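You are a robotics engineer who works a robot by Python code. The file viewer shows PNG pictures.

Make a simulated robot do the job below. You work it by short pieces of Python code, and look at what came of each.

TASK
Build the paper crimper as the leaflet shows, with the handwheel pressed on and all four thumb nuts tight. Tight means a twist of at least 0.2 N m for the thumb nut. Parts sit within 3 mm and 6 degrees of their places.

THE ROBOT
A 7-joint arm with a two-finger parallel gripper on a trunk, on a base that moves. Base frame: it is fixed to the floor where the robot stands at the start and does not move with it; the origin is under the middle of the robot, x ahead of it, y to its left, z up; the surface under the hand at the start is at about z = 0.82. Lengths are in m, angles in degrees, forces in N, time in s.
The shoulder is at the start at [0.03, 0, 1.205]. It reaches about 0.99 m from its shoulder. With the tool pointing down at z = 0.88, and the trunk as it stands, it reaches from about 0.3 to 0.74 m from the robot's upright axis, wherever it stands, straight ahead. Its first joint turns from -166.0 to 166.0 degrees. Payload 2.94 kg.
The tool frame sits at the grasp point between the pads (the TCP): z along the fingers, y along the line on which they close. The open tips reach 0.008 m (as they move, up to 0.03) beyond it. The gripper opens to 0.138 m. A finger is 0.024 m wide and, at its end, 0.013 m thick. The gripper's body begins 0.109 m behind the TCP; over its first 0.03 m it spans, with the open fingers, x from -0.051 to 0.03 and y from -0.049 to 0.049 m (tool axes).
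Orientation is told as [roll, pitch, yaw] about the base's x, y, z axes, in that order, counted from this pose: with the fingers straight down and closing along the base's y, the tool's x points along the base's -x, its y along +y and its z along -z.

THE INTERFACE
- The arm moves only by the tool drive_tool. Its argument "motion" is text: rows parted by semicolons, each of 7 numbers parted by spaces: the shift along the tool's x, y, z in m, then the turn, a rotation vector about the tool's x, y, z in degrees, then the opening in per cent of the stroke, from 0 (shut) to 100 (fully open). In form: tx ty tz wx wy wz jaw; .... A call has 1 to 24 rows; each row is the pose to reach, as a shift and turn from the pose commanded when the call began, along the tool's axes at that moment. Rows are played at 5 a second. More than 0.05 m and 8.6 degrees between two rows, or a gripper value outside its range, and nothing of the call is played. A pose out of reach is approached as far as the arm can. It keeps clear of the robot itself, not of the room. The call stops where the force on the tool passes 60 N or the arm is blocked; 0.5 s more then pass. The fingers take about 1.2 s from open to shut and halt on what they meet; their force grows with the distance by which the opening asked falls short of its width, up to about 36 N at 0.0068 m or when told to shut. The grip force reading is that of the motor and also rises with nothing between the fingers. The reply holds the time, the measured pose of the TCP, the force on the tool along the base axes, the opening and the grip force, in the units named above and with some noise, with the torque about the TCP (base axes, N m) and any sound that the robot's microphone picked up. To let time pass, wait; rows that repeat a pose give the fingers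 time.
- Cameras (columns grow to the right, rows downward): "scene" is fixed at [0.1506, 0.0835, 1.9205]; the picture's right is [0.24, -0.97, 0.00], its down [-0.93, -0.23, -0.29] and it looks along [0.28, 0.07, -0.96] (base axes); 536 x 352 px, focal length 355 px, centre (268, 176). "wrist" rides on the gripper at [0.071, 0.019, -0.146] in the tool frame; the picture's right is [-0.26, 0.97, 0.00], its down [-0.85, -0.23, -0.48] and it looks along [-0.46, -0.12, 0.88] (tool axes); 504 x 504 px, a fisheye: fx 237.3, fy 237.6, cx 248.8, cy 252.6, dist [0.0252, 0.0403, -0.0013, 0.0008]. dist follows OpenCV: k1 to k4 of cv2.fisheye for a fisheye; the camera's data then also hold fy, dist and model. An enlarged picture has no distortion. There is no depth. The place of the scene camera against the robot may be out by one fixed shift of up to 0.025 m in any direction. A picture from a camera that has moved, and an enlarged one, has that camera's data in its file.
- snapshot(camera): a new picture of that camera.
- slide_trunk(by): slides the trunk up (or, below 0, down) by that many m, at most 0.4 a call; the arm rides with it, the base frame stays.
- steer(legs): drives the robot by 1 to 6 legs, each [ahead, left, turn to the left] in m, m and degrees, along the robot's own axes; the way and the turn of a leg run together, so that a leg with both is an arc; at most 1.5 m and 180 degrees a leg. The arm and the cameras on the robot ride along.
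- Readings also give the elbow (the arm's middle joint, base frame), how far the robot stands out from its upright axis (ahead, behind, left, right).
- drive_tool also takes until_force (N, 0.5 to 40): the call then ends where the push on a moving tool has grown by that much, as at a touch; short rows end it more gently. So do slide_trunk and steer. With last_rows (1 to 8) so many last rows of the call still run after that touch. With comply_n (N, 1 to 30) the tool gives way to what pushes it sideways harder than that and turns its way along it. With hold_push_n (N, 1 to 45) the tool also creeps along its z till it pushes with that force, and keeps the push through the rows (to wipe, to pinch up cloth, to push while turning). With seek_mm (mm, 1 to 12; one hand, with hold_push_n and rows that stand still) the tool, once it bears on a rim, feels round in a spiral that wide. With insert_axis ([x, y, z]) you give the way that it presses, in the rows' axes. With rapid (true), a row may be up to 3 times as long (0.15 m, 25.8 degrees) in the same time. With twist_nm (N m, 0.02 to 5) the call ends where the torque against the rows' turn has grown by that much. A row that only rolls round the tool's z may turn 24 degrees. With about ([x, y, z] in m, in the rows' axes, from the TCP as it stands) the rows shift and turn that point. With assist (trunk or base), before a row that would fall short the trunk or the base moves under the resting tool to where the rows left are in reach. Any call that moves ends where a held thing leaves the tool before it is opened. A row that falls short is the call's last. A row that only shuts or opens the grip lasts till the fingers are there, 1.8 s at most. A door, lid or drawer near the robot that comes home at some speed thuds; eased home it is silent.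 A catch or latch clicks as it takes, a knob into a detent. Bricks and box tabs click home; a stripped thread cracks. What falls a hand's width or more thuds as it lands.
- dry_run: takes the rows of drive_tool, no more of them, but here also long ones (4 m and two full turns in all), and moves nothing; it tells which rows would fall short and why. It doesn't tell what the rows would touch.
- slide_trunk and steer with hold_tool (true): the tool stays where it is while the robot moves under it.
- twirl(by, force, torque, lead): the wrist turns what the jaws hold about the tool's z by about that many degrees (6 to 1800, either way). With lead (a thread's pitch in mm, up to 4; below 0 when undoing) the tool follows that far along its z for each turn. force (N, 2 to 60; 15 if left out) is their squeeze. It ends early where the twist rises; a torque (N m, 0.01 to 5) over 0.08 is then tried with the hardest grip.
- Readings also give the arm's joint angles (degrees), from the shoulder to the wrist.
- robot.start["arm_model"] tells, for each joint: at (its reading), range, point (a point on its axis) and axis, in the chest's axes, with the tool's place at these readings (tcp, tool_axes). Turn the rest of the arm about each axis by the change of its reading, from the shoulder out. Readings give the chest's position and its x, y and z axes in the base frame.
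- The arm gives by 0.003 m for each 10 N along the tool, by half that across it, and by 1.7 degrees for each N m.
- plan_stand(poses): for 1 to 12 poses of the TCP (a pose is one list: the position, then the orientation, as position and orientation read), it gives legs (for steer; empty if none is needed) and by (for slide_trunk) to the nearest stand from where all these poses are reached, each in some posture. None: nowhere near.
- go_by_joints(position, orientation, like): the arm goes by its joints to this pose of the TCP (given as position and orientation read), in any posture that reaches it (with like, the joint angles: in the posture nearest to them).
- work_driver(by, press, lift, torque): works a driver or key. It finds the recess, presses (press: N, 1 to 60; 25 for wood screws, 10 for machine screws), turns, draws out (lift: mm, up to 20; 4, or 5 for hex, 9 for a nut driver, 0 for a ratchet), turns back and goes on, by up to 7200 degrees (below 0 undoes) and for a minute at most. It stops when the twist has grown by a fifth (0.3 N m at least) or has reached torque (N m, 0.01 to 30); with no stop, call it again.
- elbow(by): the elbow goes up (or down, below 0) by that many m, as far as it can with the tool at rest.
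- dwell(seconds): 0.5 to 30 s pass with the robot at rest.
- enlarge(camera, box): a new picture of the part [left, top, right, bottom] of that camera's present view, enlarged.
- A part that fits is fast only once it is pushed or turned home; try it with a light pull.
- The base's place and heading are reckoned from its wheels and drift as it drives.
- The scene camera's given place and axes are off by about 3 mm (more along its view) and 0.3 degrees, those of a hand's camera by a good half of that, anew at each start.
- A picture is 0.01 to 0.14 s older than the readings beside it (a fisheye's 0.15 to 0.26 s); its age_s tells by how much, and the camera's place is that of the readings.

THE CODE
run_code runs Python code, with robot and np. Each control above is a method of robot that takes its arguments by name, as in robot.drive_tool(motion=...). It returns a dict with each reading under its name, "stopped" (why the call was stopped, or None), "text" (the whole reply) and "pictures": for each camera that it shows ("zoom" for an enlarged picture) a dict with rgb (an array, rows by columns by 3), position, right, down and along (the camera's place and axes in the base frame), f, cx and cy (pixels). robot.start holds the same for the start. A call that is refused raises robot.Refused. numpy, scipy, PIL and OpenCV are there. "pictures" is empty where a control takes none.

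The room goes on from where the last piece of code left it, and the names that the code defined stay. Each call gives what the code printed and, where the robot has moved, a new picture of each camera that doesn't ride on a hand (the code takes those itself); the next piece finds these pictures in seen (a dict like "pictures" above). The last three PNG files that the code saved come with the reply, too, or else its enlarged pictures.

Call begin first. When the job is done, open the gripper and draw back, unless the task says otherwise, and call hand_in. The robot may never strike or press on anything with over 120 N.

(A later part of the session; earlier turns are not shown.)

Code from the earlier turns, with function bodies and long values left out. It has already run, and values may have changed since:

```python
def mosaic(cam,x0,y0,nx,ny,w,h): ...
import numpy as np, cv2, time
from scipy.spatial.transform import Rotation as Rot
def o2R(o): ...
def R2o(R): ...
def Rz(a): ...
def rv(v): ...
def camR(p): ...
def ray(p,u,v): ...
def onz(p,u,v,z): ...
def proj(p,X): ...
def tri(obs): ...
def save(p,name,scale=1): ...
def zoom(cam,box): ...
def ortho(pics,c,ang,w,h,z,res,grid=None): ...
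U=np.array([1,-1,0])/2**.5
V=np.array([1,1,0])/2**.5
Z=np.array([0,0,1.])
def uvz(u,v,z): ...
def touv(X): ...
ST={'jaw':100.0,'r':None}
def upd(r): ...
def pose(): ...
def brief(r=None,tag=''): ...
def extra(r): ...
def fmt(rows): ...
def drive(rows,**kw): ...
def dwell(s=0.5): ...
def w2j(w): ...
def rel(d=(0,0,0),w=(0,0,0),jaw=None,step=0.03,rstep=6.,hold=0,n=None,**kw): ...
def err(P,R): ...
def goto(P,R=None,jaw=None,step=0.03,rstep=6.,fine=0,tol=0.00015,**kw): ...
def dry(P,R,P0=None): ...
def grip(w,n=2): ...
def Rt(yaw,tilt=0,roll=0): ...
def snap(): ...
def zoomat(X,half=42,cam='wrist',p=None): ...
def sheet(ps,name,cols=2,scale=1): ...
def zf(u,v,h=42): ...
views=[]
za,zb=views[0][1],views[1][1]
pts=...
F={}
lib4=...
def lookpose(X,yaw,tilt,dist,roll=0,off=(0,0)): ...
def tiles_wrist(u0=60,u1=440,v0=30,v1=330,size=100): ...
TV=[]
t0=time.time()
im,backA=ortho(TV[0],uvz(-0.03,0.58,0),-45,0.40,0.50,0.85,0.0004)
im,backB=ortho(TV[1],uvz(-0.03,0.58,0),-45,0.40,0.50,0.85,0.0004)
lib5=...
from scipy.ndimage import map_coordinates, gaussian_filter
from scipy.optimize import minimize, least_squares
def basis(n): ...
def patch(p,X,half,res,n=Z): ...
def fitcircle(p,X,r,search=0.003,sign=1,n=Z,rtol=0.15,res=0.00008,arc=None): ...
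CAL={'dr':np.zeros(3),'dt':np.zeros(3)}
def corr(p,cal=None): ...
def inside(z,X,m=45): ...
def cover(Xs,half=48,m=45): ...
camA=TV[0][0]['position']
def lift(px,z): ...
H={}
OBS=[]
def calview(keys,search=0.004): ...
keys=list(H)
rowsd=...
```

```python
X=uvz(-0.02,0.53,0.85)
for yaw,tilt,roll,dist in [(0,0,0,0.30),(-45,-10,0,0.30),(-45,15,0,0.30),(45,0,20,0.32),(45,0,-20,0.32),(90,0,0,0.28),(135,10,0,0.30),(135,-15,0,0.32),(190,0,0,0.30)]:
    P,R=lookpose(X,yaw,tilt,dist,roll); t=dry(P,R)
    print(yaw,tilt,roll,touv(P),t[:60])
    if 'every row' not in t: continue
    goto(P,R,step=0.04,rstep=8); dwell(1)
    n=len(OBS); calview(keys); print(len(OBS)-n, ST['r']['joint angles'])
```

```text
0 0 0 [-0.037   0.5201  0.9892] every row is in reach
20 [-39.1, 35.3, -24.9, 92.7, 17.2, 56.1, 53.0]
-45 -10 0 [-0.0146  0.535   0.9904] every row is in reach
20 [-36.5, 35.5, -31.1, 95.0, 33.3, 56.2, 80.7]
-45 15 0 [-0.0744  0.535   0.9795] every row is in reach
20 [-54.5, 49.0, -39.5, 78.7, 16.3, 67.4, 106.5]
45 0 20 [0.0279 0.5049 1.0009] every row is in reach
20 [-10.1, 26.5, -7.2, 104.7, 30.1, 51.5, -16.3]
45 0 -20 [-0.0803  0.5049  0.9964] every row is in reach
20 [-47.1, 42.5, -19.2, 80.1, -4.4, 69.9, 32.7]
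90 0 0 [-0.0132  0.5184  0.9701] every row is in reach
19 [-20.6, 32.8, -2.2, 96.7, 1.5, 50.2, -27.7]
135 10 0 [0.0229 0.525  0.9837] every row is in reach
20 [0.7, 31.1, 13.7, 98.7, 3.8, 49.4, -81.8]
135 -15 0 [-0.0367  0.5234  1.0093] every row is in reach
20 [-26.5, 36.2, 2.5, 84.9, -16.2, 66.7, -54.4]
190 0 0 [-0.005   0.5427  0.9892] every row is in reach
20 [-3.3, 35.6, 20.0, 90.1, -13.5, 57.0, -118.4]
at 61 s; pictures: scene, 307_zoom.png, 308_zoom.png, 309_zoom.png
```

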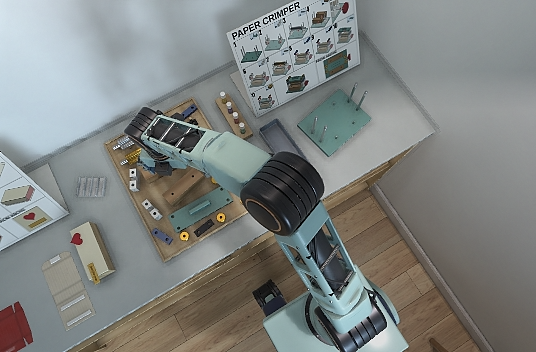

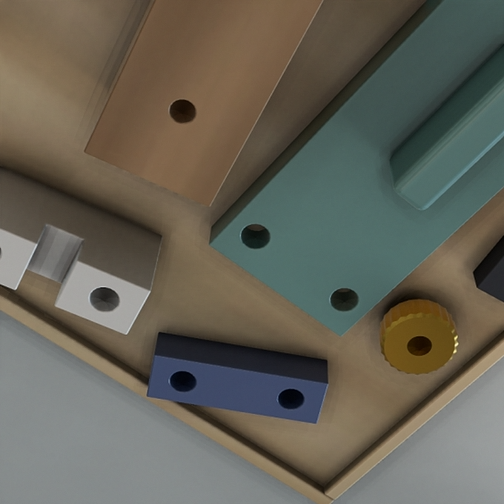

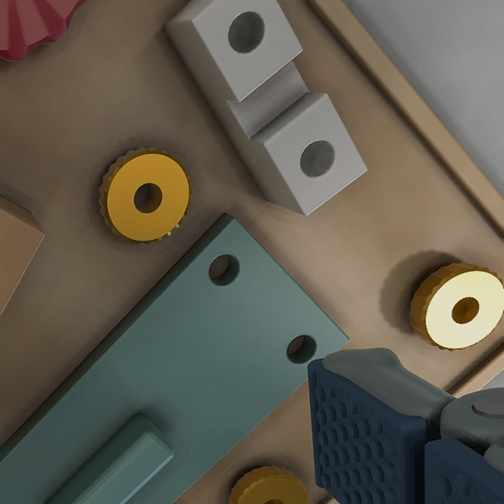

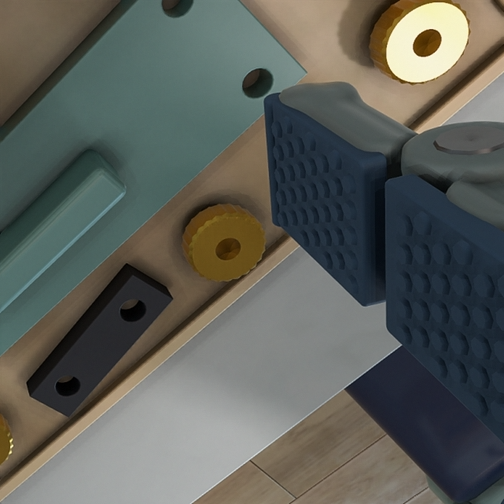

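```python
good=[o for o in OBS if o['s']>0.25]
print(len(good),len(OBS))
def BA(good,keys,cal=True,pp=False):
    def unpack(x): return {'dr':x[:3],'dt':x[3:6]},x[6:9],x[9:].reshape(-1,3)
    def res(x):
        c,e,Xs=unpack(x); out=[]
        if not cal: c={'dr':np.zeros(3),'dt':np.zeros(3)}
        for o in good:
            z=corr(o['z'],c); X=Xs[keys.index(o['k'])]
            if pp: z['cx']=z['cx']+e[0]*z['f']; z['cy']=z['cy']+e[1]*z['f']; z['f']=z['f']*(1+e[2])
            out+=list((proj(z,X)-o['uv'])/z['f']*np.linalg.norm(X-z['position'])*1000)
        return np.array(out+list(x[:9]*1.0))
    x0=np.concatenate([np.zeros(9)]+[H[k][0] for k in keys])
    s=least_squares(res,x0,loss='soft_l1',f_scale=0.3,x_scale=0.001)
    r=res(s.x)[:-9].reshape(-1,2); c,e,Xs=unpack(s.x)
    print('rms mm',np.sqrt((r**2).mean()),'med',np.median(np.linalg.norm(r,axis=1)),'dr deg',np.degrees(c['dr']),'dt mm',c['dt']*1000,e)
    return c,Xs,r
c0,X0,r0=BA(good,keys,False)
c1,X1,r1=BA(good,keys,True)
c2,X2,r2=BA(good,keys,True,True)
for t in sorted(set(o['view'] for o in good)):
    i=[j for j,o in enumerate(good) if o['view']==t]; print(t,len(i),r1[i].mean(0),r1[i].std(0))
for k,X in zip(keys,X1): print(k,touv(X))
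for a,b in [('b1a','b1b'),('b2a','b2b'),('b3a','b3b'),('b4a','b4b'),('w1a','w1b'),('w2a','w2b'),('t1','t2'),('t3','t4'),('t1','t3')]:
    print(a,b,np.linalg.norm(X1[keys.index(a)]-X1[keys.index(b)]))
```

```text
211 219
rms mm 1.0275057363919116 med 1.3554933660376898 dr deg [0. 0. 0.] dt mm [0. 0. 0.] [0. 0. 0.]
rms mm 0.5826276502008909 med 0.6857724623595429 dr deg [-0.1555  0.4939 -0.5887] dt mm [-3.0696  0.4786 -4.0116] [-0. -0.  0.]
rms mm 0.5823904657625273 med 0.6909045992455353 dr deg [-0.1403  0.4149 -0.5912] dt mm [-3.251   0.4164 -4.2853] [-0.0021 -0.0004  0.0012]
34.3 20 [-0.0326  0.0708] [0.3763 0.323 ]
37.0 19 [-0.8851  0.1234] [0.3436 0.2121]
39.8 19 [-0.2879 -0.314 ] [0.2844 0.2052]
42.4 19 [ 0.2689 -0.6272] [0.1258 0.243 ]
44.6 19 [-0.186   0.3067] [0.149  0.3695]
48.4 19 [ 0.5721 -0.0261] [0.361  0.3006]
50.9 19 [0.2947 0.4783] [0.1124 0.1627]
53.7 18 [-0.6036 -0.8299] [0.2477 0.3407]
56.3 20 [-0.5796  0.1163] [0.2778 0.5301]
58.5 19 [0.3499 1.2746] [0.1681 0.2136]
61.5 20 [ 0.6697 -0.1033] [0.2065 0.1276]
b2a [-0.146   0.6662  0.8618]
b2b [-0.1624  0.6289  0.862 ]
b1a [0.0559 0.6856 0.8617]
b1b [0.0896 0.6631 0.8616]
b3a [-0.1519  0.5519  0.8617]
b3b [-0.1426  0.5122  0.8618]
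b4a [0.1129 0.5341 0.8618]
b4b [0.1062 0.4939 0.8617]
w1a [-0.0951  0.6391  0.8717]
w1b [-0.0138  0.6399  0.8718]
w2a [-0.0676  0.5362  0.8719]
w2b [0.0115 0.5549 0.8718]
t1 [-0.103   0.4818  0.8395]
t2 [0.0696 0.4822 0.8395]
t3 [-0.1028  0.4412  0.8397]
t4 [0.0697 0.4415 0.8396]
n1 [0.0681 0.5186 0.8436]
n2 [-0.0982  0.4094  0.8438]
n3 [0.0247 0.4033 0.8439]
n4 [0.113  0.4127 0.8439]
b1a b1b 0.04055255828724652
b2a b2b 0.04070551261418911
b3a b3b 0.0407918214106156
b4a b4b 0.040785821671868595
w1a w1b 0.0813862870155331
w2a w2b 0.08125928200639812
t1 t2 0.17259342466850197
t3 t4 0.17254151795192063
t1 t3 0.040621494653430804
at 61 s; pictures: none, as the robot has not moved
```

```python
vs=sorted(set(o['view'] for o in good))
RAW={t:next(o['z']['raw'] for o in good if o['view']==t) for t in vs}
def sfm():
    def res(x):
        Xs=x[:60].reshape(-1,3); P=x[60:].reshape(-1,6); out=[]
        for o in good:
            j=vs.index(o['view']); z=corr(o['z'],{'dr':P[j,:3],'dt':P[j,3:]}); X=Xs[keys.index(o['k'])]
            out+=list((proj(z,X)-o['uv'])/z['f']*np.linalg.norm(X-z['position'])*1000)
        g=lambda a,b:np.linalg.norm(Xs[keys.index(a)]-Xs[keys.index(b)])
        out+=[(g('t1','t2')-0.17)*1e4,(g('t3','t4')-0.17)*1e4]
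        return np.array(out+list(P[:,:3].ravel()*2)+list(P[:,3:].ravel()*7))
    x0=np.concatenate([X0.ravel(),np.zeros(6*len(vs))])
    s=least_squares(res,x0,loss='soft_l1',f_scale=0.3,x_scale=0.001)
    r=res(s.x)[:2*len(good)]; print('rms',np.sqrt((r**2).mean()),np.median(np.abs(r)))
    return s.x[:60].reshape(-1,3),s.x[60:].reshape(-1,6)
Xs,Pv=sfm()
for t,p in zip(vs,Pv):
    Rc=RAW[t][1]; print(t,'cam-frame rot',np.degrees(p[:3]).round(2),'t',(p[3:]*1000).round(2),' world rot',touv(Rc@np.degrees(p[:3])).round(2),'t',touv(Rc@p[3:]*1000).round(2))
for k,X in zip(keys,Xs): print(k,touv(X))
for a,b in [('b1a','b1b'),('b2a','b2b'),('b3a','b3b'),('b4a','b4b'),('w1a','w1b'),('w2a','w2b'),('t1','t2'),('t3','t4'),('t1','t3')]:
    print(a,b,np.linalg.norm(Xs[keys.index(a)]-Xs[keys.index(b)]).round(5))
```

```text
rms 0.04055540773920257 0.02411847697064229
34.3 cam-frame rot [-0.03 -0.05  0.09] t [-0.79  0.96 -0.53]  world rot [ 0.02  0.02 -0.1 ] t [0.92 0.12 0.99]
37.0 cam-frame rot [-0.11  0.01  0.05] t [-1.74 -0.23  0.16]  world rot [ 0.11 -0.01 -0.04] t [ 1.65 -0.63 -0.06]
39.8 cam-frame rot [-0.14 -0.01  0.03] t [-1.22 -0.46 -0.76]  world rot [ 0.08 -0.12 -0.03] t [-0.06 -1.44  0.46]
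42.4 cam-frame rot [-0.15  0.03  0.03] t [-1.17 -0.92 -0.14]  world rot [-0.   -0.15 -0.02] t [-1.19 -0.89 -0.11]
44.6 cam-frame rot [-0.11  0.04  0.07] t [-1.71  0.29  0.42]  world rot [ 0.05 -0.13 -0.03] t [ 0.05 -1.77 -0.22]
48.4 cam-frame rot [-0.08  0.01  0.07] t [ 0.07 -0.03  0.94]  world rot [ 0.06  0.02 -0.08] t [-0.24  0.43 -0.8 ]
50.9 cam-frame rot [-0.01 -0.03 -0.  ] t [-0.44  0.99  0.55]  world rot [ 0.01 -0.03 -0.01] t [0.68 0.97 0.23]
53.7 cam-frame rot [-0.09 -0.05  0.02] t [-1.08 -0.11 -0.92]  world rot [ 0.1   0.02 -0.04] t [1.2  0.06 0.76]
56.3 cam-frame rot [-0.07 -0.06  0.13] t [-1.07  0.66  1.05]  world rot [-0.01  0.07 -0.15] t [-0.86  1.32 -0.47]
58.5 cam-frame rot [-0.1   0.08  0.13] t [-0.91  1.41  0.65]  world rot [-0.08  0.13 -0.1 ] t [-1.24  1.29 -0.22]
61.5 cam-frame rot [-0.15  0.09  0.05] t [-1.    0.05  0.64]  world rot [-0.17  0.05 -0.  ] t [-0.91  0.54 -0.54]
b2a [-0.1425  0.6653  0.8624]
b2b [-0.1592  0.629   0.8624]
b1a [0.0564 0.6818 0.8624]
b1b [0.0893 0.6591 0.8624]
b3a [-0.1497  0.5531  0.8624]
b3b [-0.1413  0.514   0.8624]
b4a [0.1107 0.532  0.8625]
b4b [0.1033 0.4926 0.8624]
w1a [-0.0927  0.6381  0.8723]
w1b [-0.0127  0.6379  0.8724]
w2a [-0.0671  0.5366  0.8724]
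w2b [0.011  0.554  0.8724]
t1 [-0.1027  0.4836  0.8405]
t2 [0.0673 0.4816 0.8405]
t3 [-0.1032  0.4436  0.8405]
t4 [0.0668 0.4416 0.8404]
n1 [0.0663 0.5175 0.8446]
n2 [-0.0991  0.4123  0.8446]
n3 [0.022  0.4045 0.8446]
n4 [0.1093 0.4126 0.8445]
b1a b1b 0.03999
b2a b2b 0.03999
b3a b3b 0.04
b4a b4b 0.04004
w1a w1b 0.08001
w2a w2b 0.08002
t1 t2 0.17
t3 t4 0.17
t1 t3 0.04003
at 61 s; pictures: none, as the robot has not moved
```

```python
CAL['dr']=Pv[:,:3].mean(0);CAL['dt']=Pv[:,3:].mean(0); print(CAL)
MAP={k:X for k,X in zip(keys,Xs)}
goto(uvz(0.15,0.45,1.05),Rt(45,0),step=0.04,rstep=8); dwell(0.5)
FZ={}
ims=[]
for w in (0.138,0.08,0.05,0.03,0.015,0.0):
    grip(w); dwell(0.5); brief()
    z=corr(zoom('wrist',[149,150,349,350])); z['tcp']=pose(); FZ[w]=(z,ST['r']['gripper_width']); ims.append(z)
sheet(ims,'a.png',3,1.2)
```

```text
{'dr': array([-0.0017,  0.0001,  0.0011]), 'dt': array([-0.001 ,  0.0002,  0.0002])}
 t 67.1 uvz [0.1494 0.4489 1.0494] o [0.0, -0.1, 44.8] F [-0.41, -0.26, 0.08] T [0.01, 0.02, 0.04] w 0.1378 g 0.1  
 t 69.0 uvz [0.1494 0.4489 1.0494] o [0.0, -0.1, 44.8] F [-0.11, -0.01, -0.14] T [0.06, 0.04, -0.03] w 0.0805 g 0.0  
 t 70.5 uvz [0.1494 0.4489 1.0494] o [0.0, -0.1, 44.8] F [0.5, -0.26, 0.09] T [0.04, 0.02, -0.02] w 0.0504 g 0.0  
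 t 71.8 uvz [0.1494 0.4489 1.0494] o [0.0, -0.1, 44.8] F [0.27, -0.31, -0.03] T [-0.01, -0.02, 0.0] w 0.0303 g 0.0  
 t 73.2 uvz [0.1494 0.4489 1.0494] o [0.0, -0.1, 44.8] F [-0.13, 0.01, 0.21] T [0.02, -0.01, 0.01] w 0.0152 g 0.1  
 t 74.4 uvz [0.1494 0.4489 1.0494] o [0.0, -0.1, 44.8] F [-0.29, -0.05, 0.16] T [-0.02, 0.0, -0.01] w 0.0 g 26.2
at 74 s; pictures: scene, a.png
```

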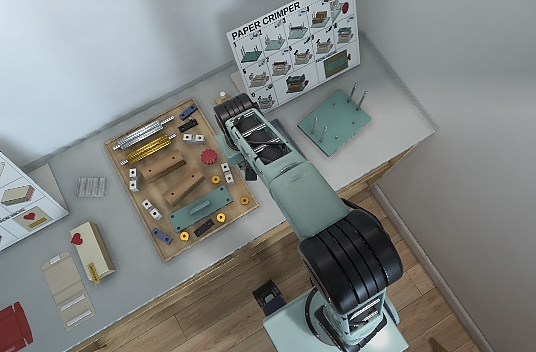

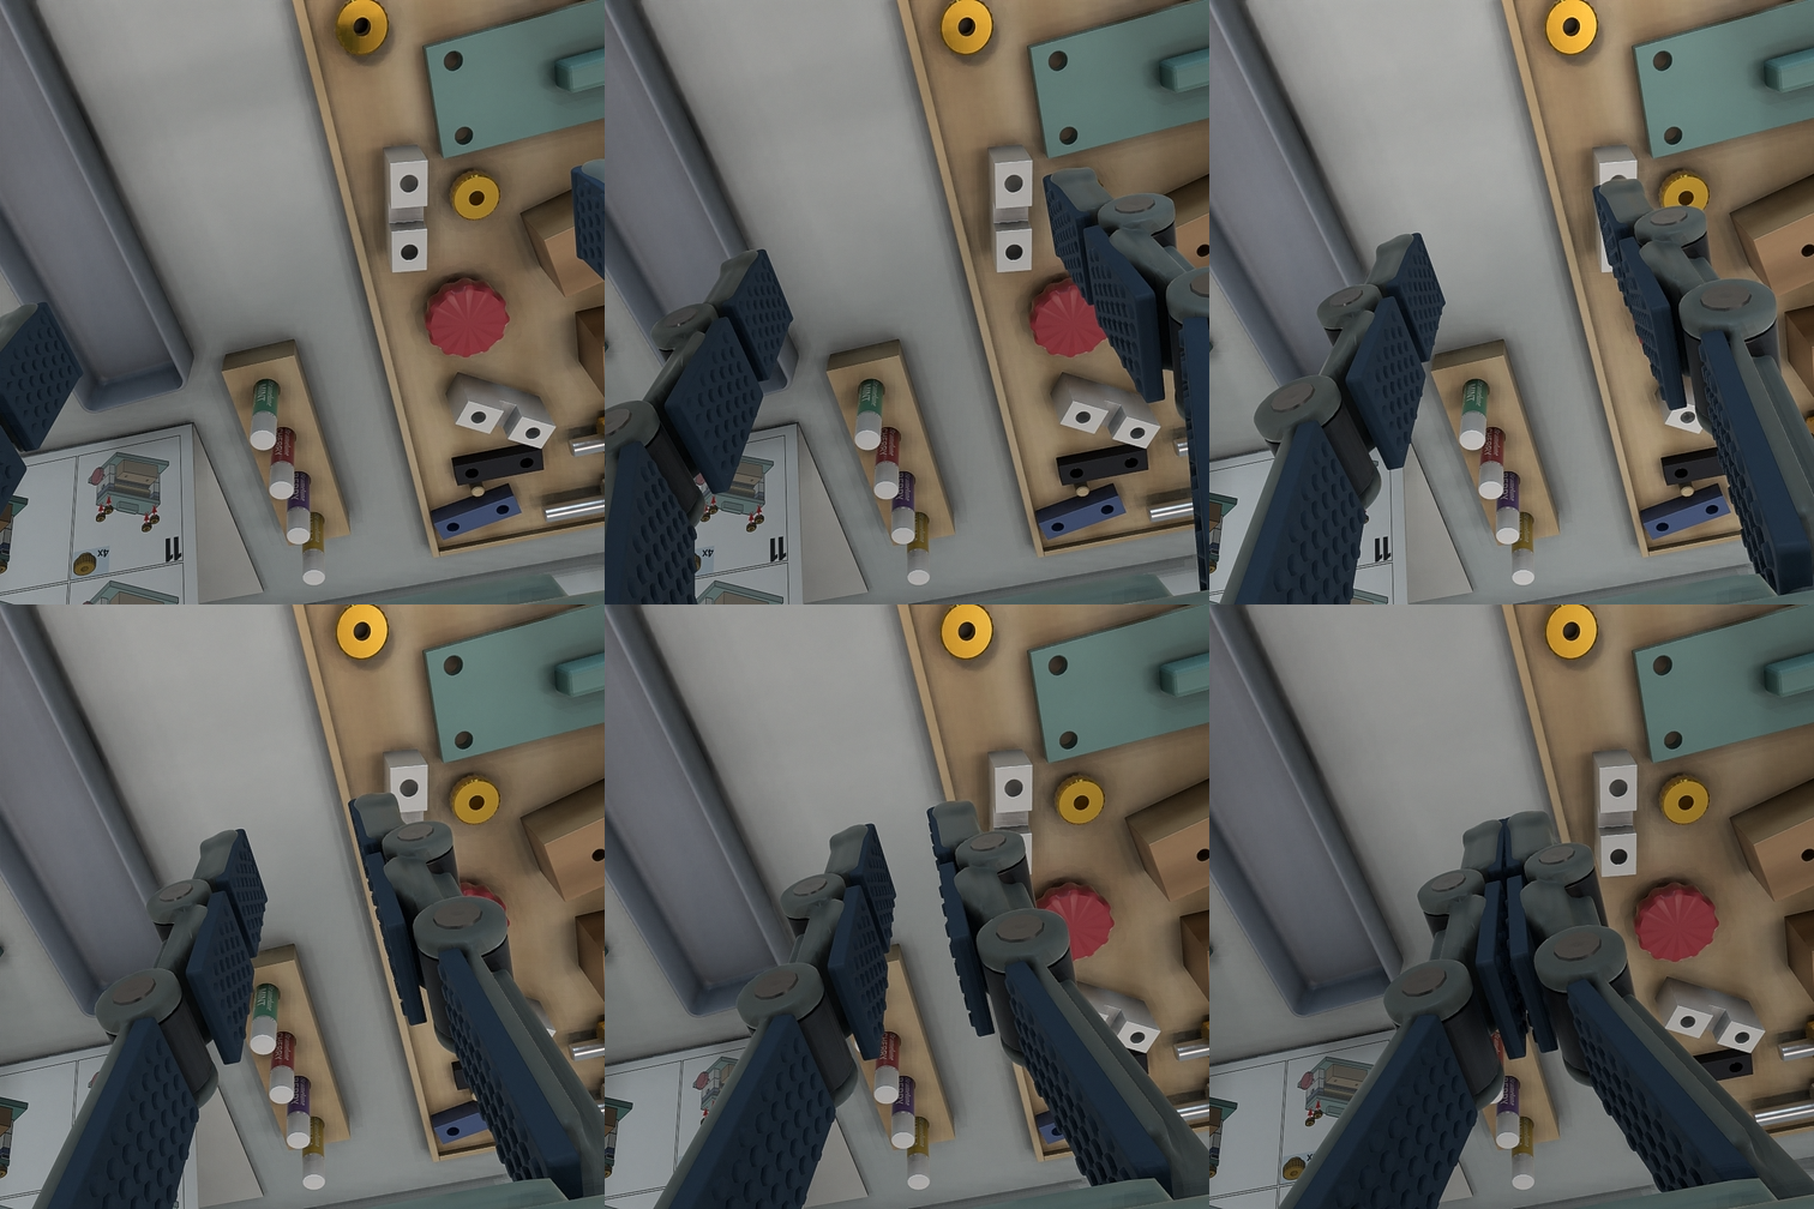

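```python
lib6=r'''
def planeview(ps,O,ex,ey,xr,yr,res,grid=0.01,gain=1.0):
    """image right=ex, image down=ey; coordinates from O"""
    ps=ps if isinstance(ps,list) else [ps]
    xs=np.arange(xr[0],xr[1],res); ys=np.arange(yr[0],yr[1],res)
    X=O+xs[None,:,None]*ex+ys[:,None,None]*ey
    out=np.zeros((len(ys),len(xs),3),np.uint8); best=np.full(out.shape[:2],-1.)
    for p in ps:
        q=proj(p,X).astype(np.float32); hh,ww=p['rgb'].shape[:2]
        m=np.minimum(np.minimum(q[...,0],ww-1-q[...,0]),np.minimum(q[...,1],hh-1-q[...,1]))
        im=cv2.remap(p['rgb'],q[...,0],q[...,1],cv2.INTER_CUBIC); s=(m>best)&(m>=0); out[s]=im[s]; best[s]=m[s]
    out=np.clip(255*(out/255.)**(1/gain),0,255).astype(np.uint8)
    if grid:
        ov=out.copy()
        for x in np.arange(np.ceil(xr[0]/grid),np.floor(xr[1]/grid)+1)*grid:
            i=int(round((x-xr[0])/res)); cv2.line(ov,(i,0),(i,len(ys)),(255,255,0),1); cv2.putText(out,'%d'%round(x*1000),(i+2,12),0,0.4,(255,0,0),1); cv2.putText(ov,'%d'%round(x*1000),(i+2,12),0,0.4,(255,0,0),1)
        for y in np.arange(np.ceil(yr[0]/grid),np.floor(yr[1]/grid)+1)*grid:
            j=int(round((y-yr[0])/res)); cv2.line(ov,(0,j),(len(xs),j),(255,255,0),1); cv2.putText(out,'%d'%round(y*1000),(2,j-2),0,0.4,(255,0,0),1); cv2.putText(ov,'%d'%round(y*1000),(2,j-2),0,0.4,(255,0,0),1)
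        out=(0.7*out+0.3*ov).astype(np.uint8)
    return out
'''
open('lib.py','a').write(lib6); exec(lib6)
ims=[]
for w,(z,wm) in FZ.items():
    p,R=z['tcp']; ims.append(planeview(z,p+R[:,0]*0.012,R[:,1],R[:,2],(-0.075,0.075),(-0.06,0.04),0.00025,gain=1.6))
sheet(ims,'a.png',3)
grip(0.138)
```

```text
at 76 s; pictures: scene, a.png
```

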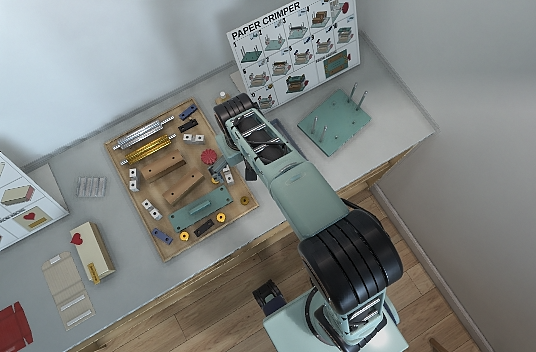

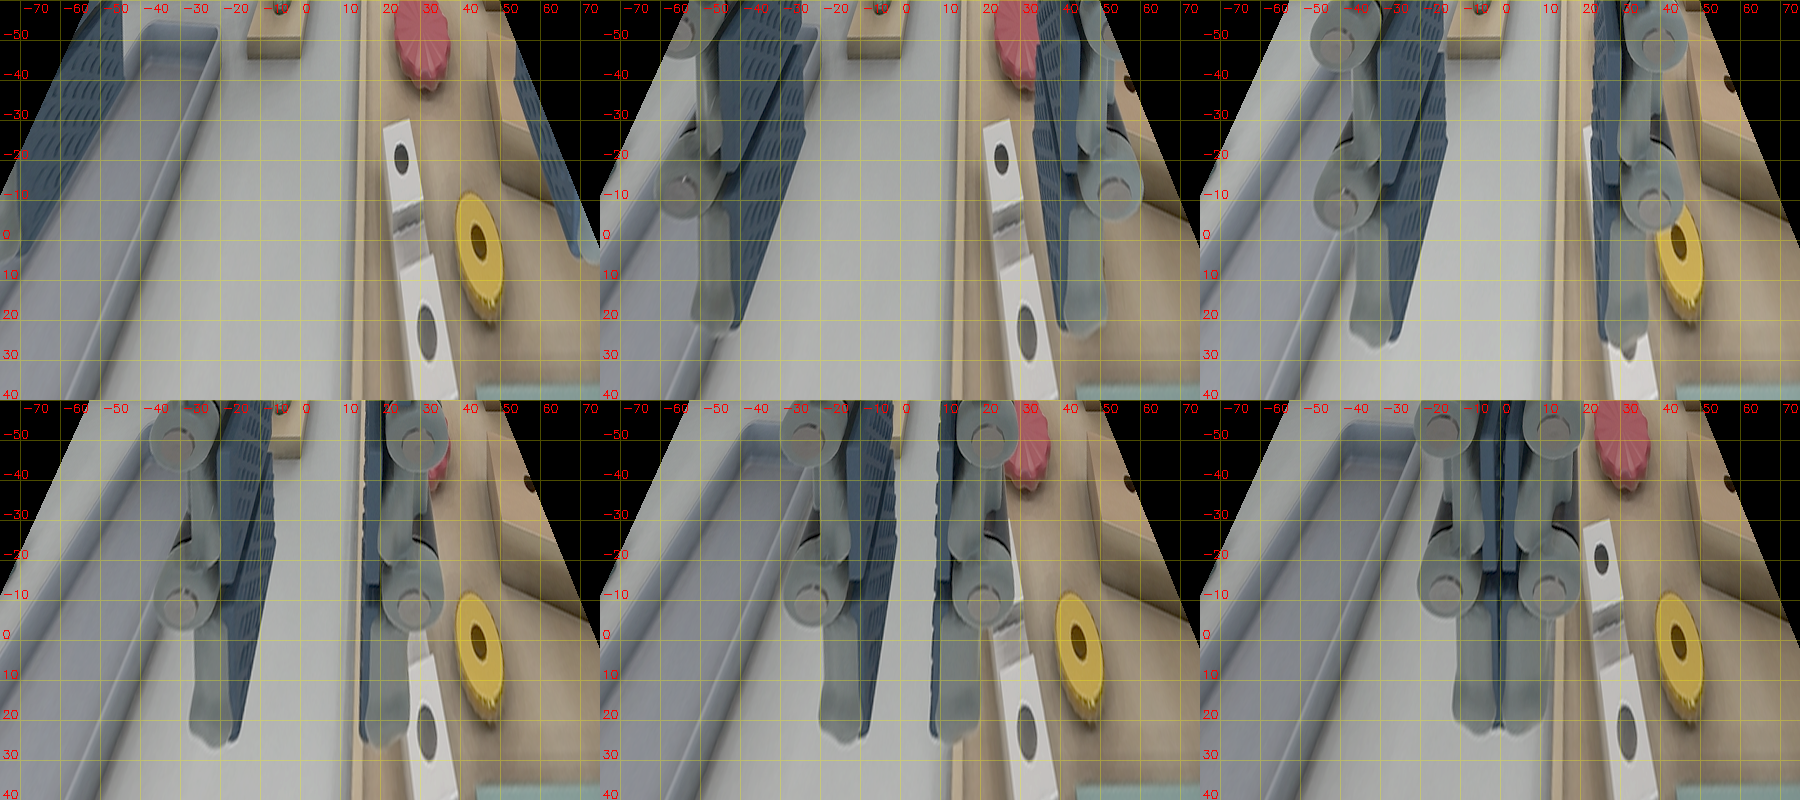

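```python
ims=[]
z=zoom('scene',[360,170,500,262]); ims.append(z); zA=z
z=zoom('scene',[350,20,500,150]); ims.append(z); zB=z
sheet(ims,'a.png',2,1.5)
Wh=uvz(0.08,0.592,0.84)
WV=[]
for yaw,tilt,dist in [(135,45,0.22),(90,-10,0.22)]:
    P,R=lookpose(Wh,yaw,tilt,dist); P=P+np.array([0,0,0.02]); t=dry(P,R); print(touv(P),t[:80])
```

```text
[0.1211 0.5934 0.9081] every row is in reach
[0.0698 0.6042 0.9213] every row is in reach
at 76 s; pictures: scene, a.png
```

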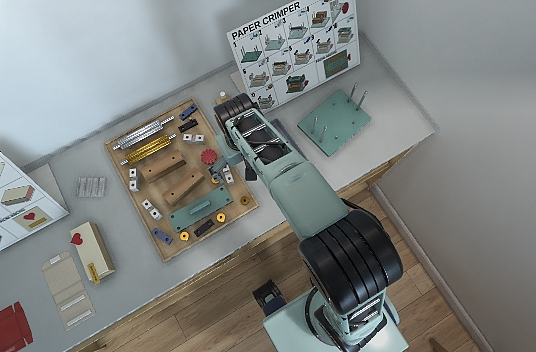

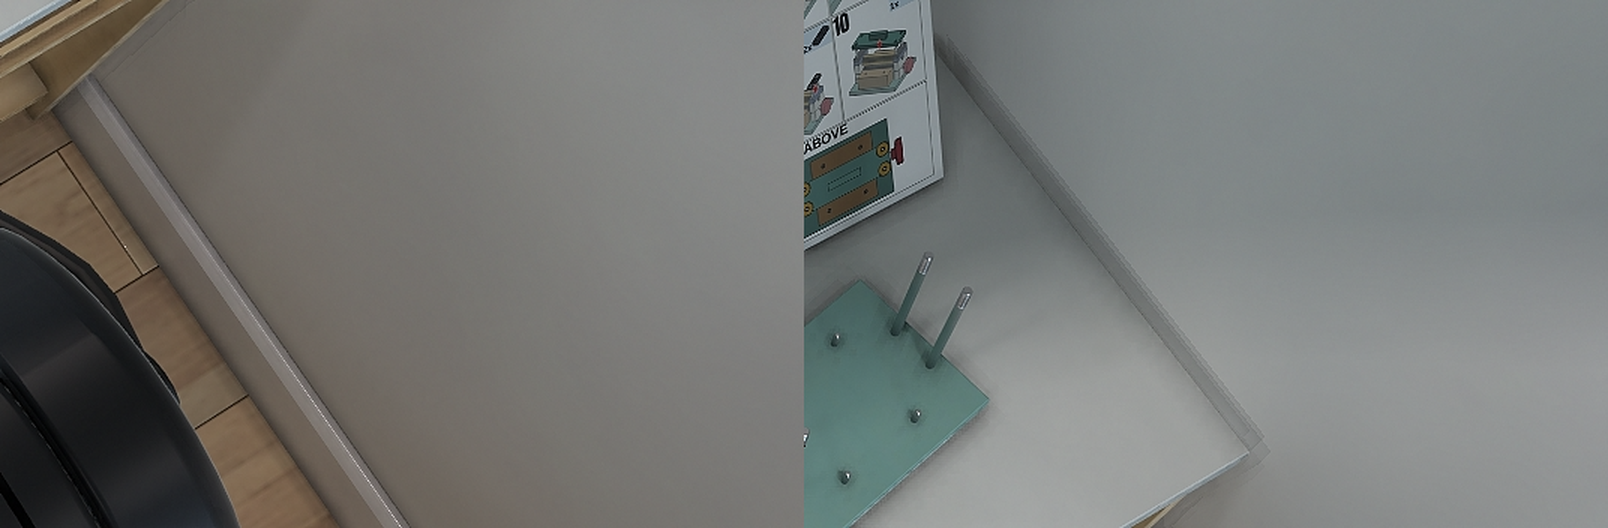

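```python
for q in [(160,265),(245,395),(52,113)]: print(touv(onz(zA,q[0]/1.5,q[1]/1.5,0)))
for q in [(1247,455),(940,55),(989,400)]: print(touv(onz(zB,(q[0]-804)/1.5,q[1]/1.5,0.82)))
print(touv(onz(zB,(989-804)/1.5,400/1.5,0.835)))
ims=[]
grip(0.10)
goto(uvz(0.15,0.5,1.03),Rt(100,10),step=0.04,rstep=8)
P,R=lookpose(Wh,100,50,0.27,off=(0.08,0)); print(touv(P),dry(P,R))
```

```text
[0.7875 0.1293 0.    ]
[ 0.7827 -0.0106  0.    ]
[0.7863 0.3039 0.    ]
[0.778  0.2944 0.82  ]
[0.7861 0.747  0.82  ]
[0.6239 0.4445 0.82  ]
[0.616  0.4407 0.835 ]
[0.1457 0.5422 0.9225] every row is in reach
at 79 s; pictures: scene
```

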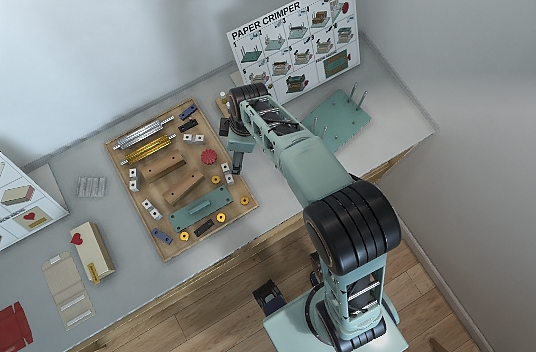

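```python
grip(0.03)
P,R=lookpose(Wh,105,45,0.30,off=(0.2,0)); print(touv(P),dry(P,R))
goto(P,R); dwell(1); brief()
W=corr(snap()); z1=corr(zoomat(Wh,42,p=W)); save(W,'a.png',2); save(z1,'b.png',2)
z2=corr(zoomat(uvz(0.107,0.512,0.845),42,p=W)); save(z2,'c.png',2)
```

```text
[0.1453 0.5473 0.9751] every row is in reach
 t 83.1 uvz [0.1464 0.5465 0.9759] o [-0.4, -44.8, 105.2] F [-0.12, 0.29, 0.2] T [-0.01, 0.0, -0.01] w 0.0296 g 0.0
at 83 s; pictures: scene, a.png, b.png, c.png
```

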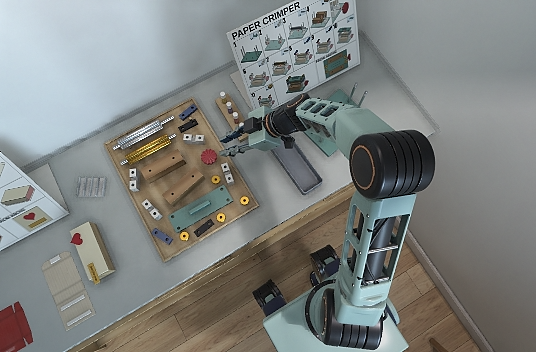

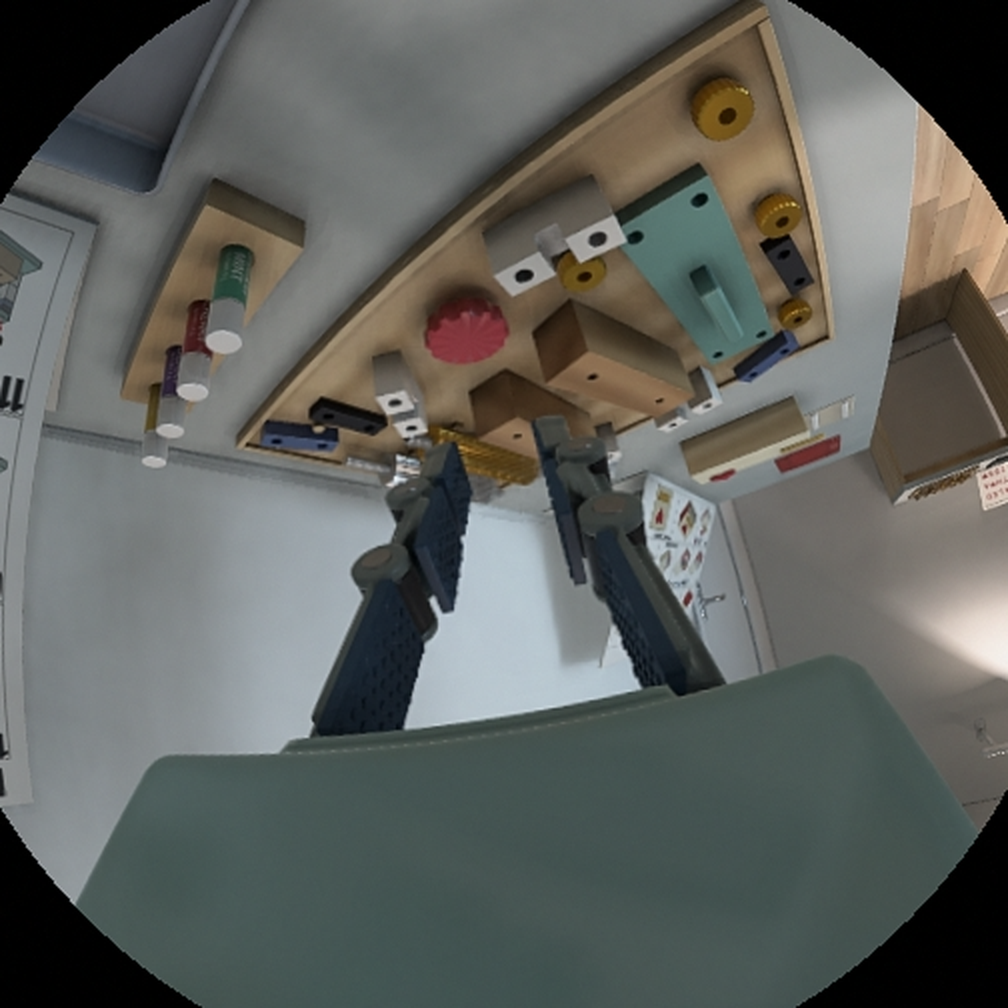

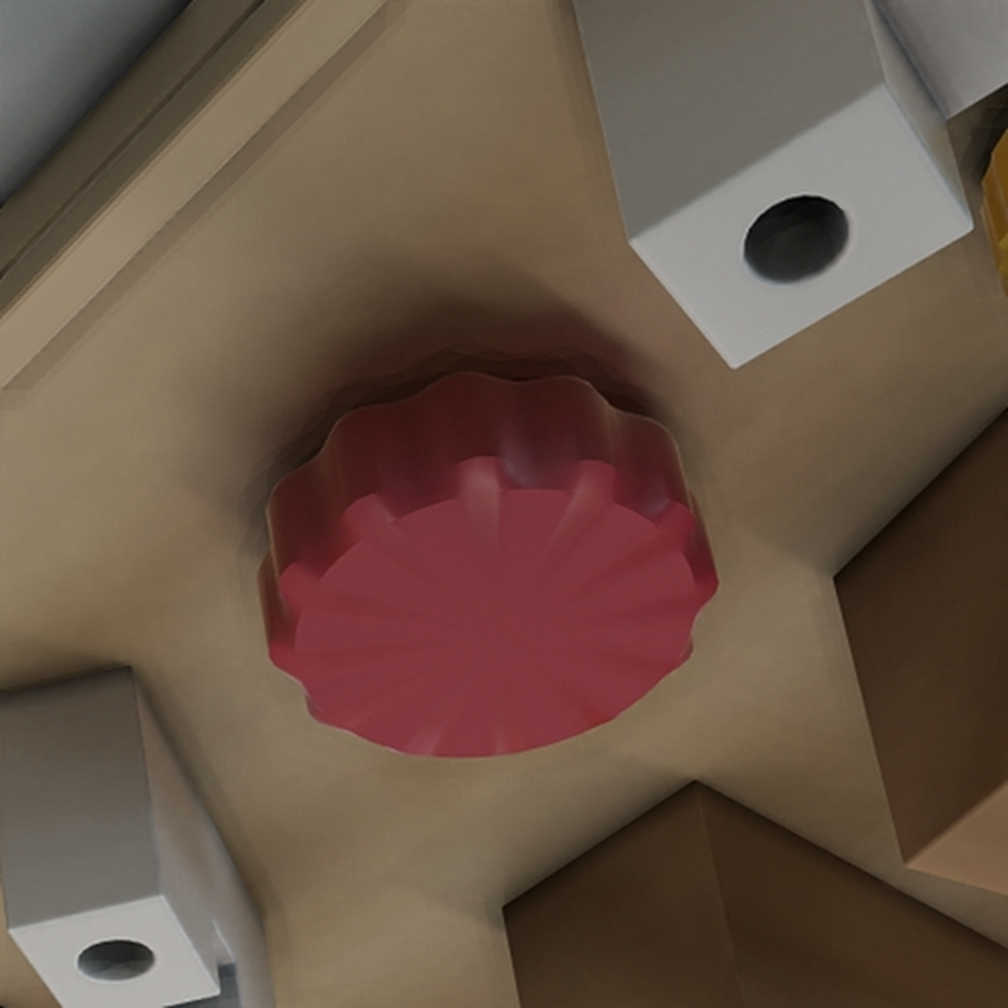

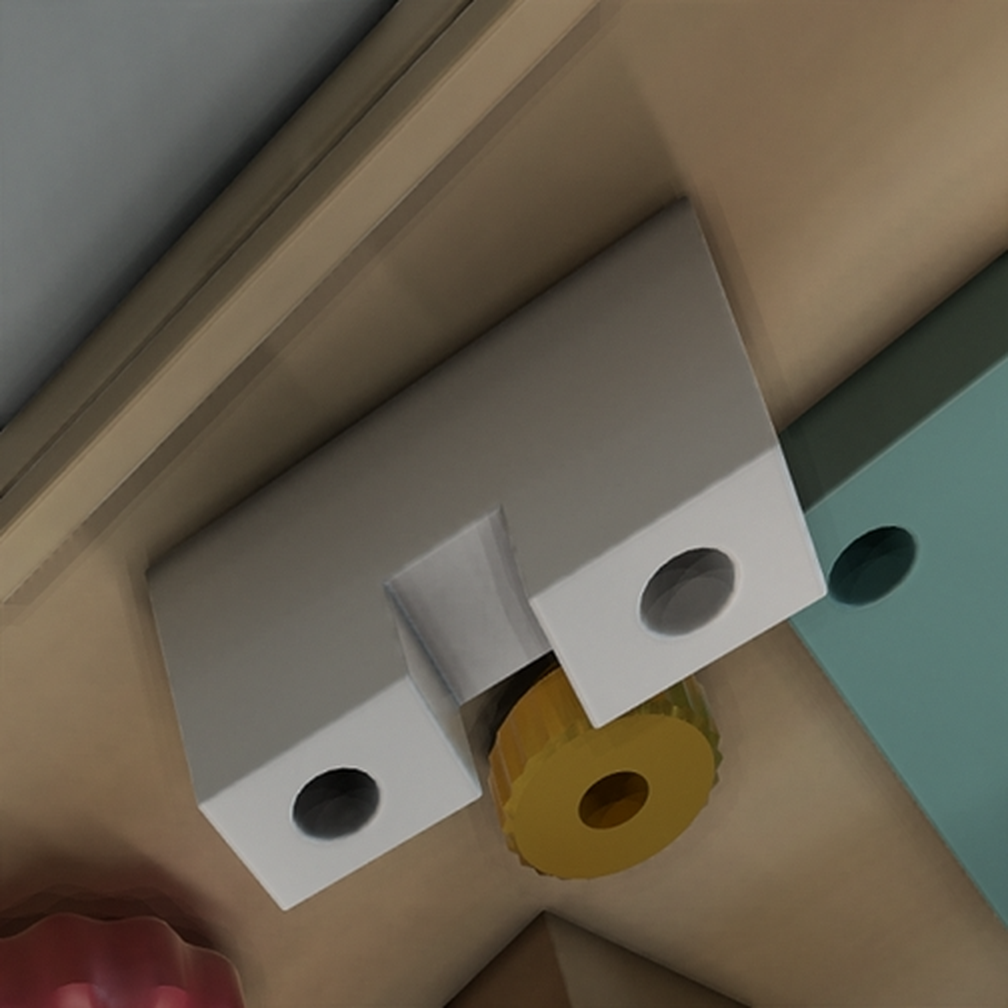

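```python
def shift(p,d):
    q=dict(p); q['position']=np.array(p['position'])+d; return q
def anchor(zs_keys,search=0.003):
    """camera translation that best fits mapped holes"""
    A=np.zeros((3,3));b=np.zeros(3);L=[]
    for z,k in zs_keys:
        C,r,s,d=fitcircle(z,MAP[k],H[k][1],search); o=np.array(z['position']); dr=(C-o)/np.linalg.norm(C-o)
        M=np.eye(3)-np.outer(dr,dr); A+=M; b+=M@(MAP[k]-o); L.append((M,MAP[k]-o))
    d=np.linalg.solve(A+1e-4*np.eye(3),b); print('shift',d*1000,[round(np.linalg.norm(M@(x-d))*1000,2) for M,x in L]); return d
z3=corr(zoomat(MAP['w2b'],42,p=W)); z4=corr(zoomat(MAP['n4'],42,p=W))
d=anchor([(z2,'b4a'),(z2,'b4b'),(z2,'n1'),(z2,'t2'),(z3,'w2b'),(z4,'n4')])
z1s,z2s,z3s=shift(z1,d),shift(z2,d),shift(z3,d)
c=(MAP['b4a']+MAP['b4b'])/2; ex=(MAP['b4a']-MAP['b4b']);ex[2]=0;ex/=np.linalg.norm(ex); ey=np.cross(Z,ex)
def onplane(p,u,v,O,n):
    o,d=ray(p,u,v); return o+d*((O-o)@n)/(d@n)
loc=lambda X:np.array([(X-c)@ex,(X-c)@ey,X[2]-c[2]])*1000
for q in [(199,805),(285,911),(479,795),(411,678),(533,598),(596,727),(827,591),(783,446)]: print('top',loc(onz(z2s,q[0]/2-.25,q[1]/2-.25,c[2])))
for q in [(147,572),(690,197),(385,584),(502,506)]: print('side',loc(onplane(z2s,q[0]/2-.25,q[1]/2-.25,c-ey*0.01,ey)))
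# wheel: centre from two views
zt=[z for z in TV[0] if inside(z,Wh,100)][0]
uvw=proj(zt,backA(781,597)); X,e=tri([(corr(zt),*uvw),(z1s,500/2,615/2)]); print('wheel top',touv(X),e)
for q in [(478,457),(600,462),(365,495),(718,583),(283,575),(272,655),(470,758)]: print('lobe',np.linalg.norm(onz(z1s,q[0]/2,q[1]/2,X[2])-X))
A=onz(z1s,478/2,457/2,X[2]); n=(A-X)/np.linalg.norm(A-X); print('rim bottom',onplane(z1s,470/2,372/2,A,n)[2])
```

```text
shift [-0.1297 -1.3784  0.6712] [np.float64(0.11), np.float64(0.05), np.float64(0.1), np.float64(0.01), np.float64(0.06), np.float64(0.04)]
top [31.6164 -9.9748  0.    ]
top [31.729   9.8359  0.    ]
top [6.9188 9.5041 0.    ]
top [ 6.5148 -9.3677  0.    ]
top [-7.1352 -9.7797  0.    ]
top [-6.8283  9.5666  0.    ]
top [-31.9372   9.4713   0.    ]
top [-32.2955  -9.3579   0.    ]
side [ 31.436  -10.     -32.9951]
side [-32.1141 -10.     -32.7283]
side [  6.3774 -10.     -11.9899]
side [ -6.8948 -10.     -12.1948]
wheel top [0.0837 0.5922 0.8503] [0.57, 0.57]
lobe 0.025007249064644202
lobe 0.024433216339635418
lobe 0.0257403890076238
lobe 0.024853662530652274
lobe 0.02633059107484235
lobe 0.026783760916348806
lobe 0.027235986008625136
rim bottom 0.8395095943205756
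at 83 s; pictures: 351_zoom.png, 352_zoom.png
```

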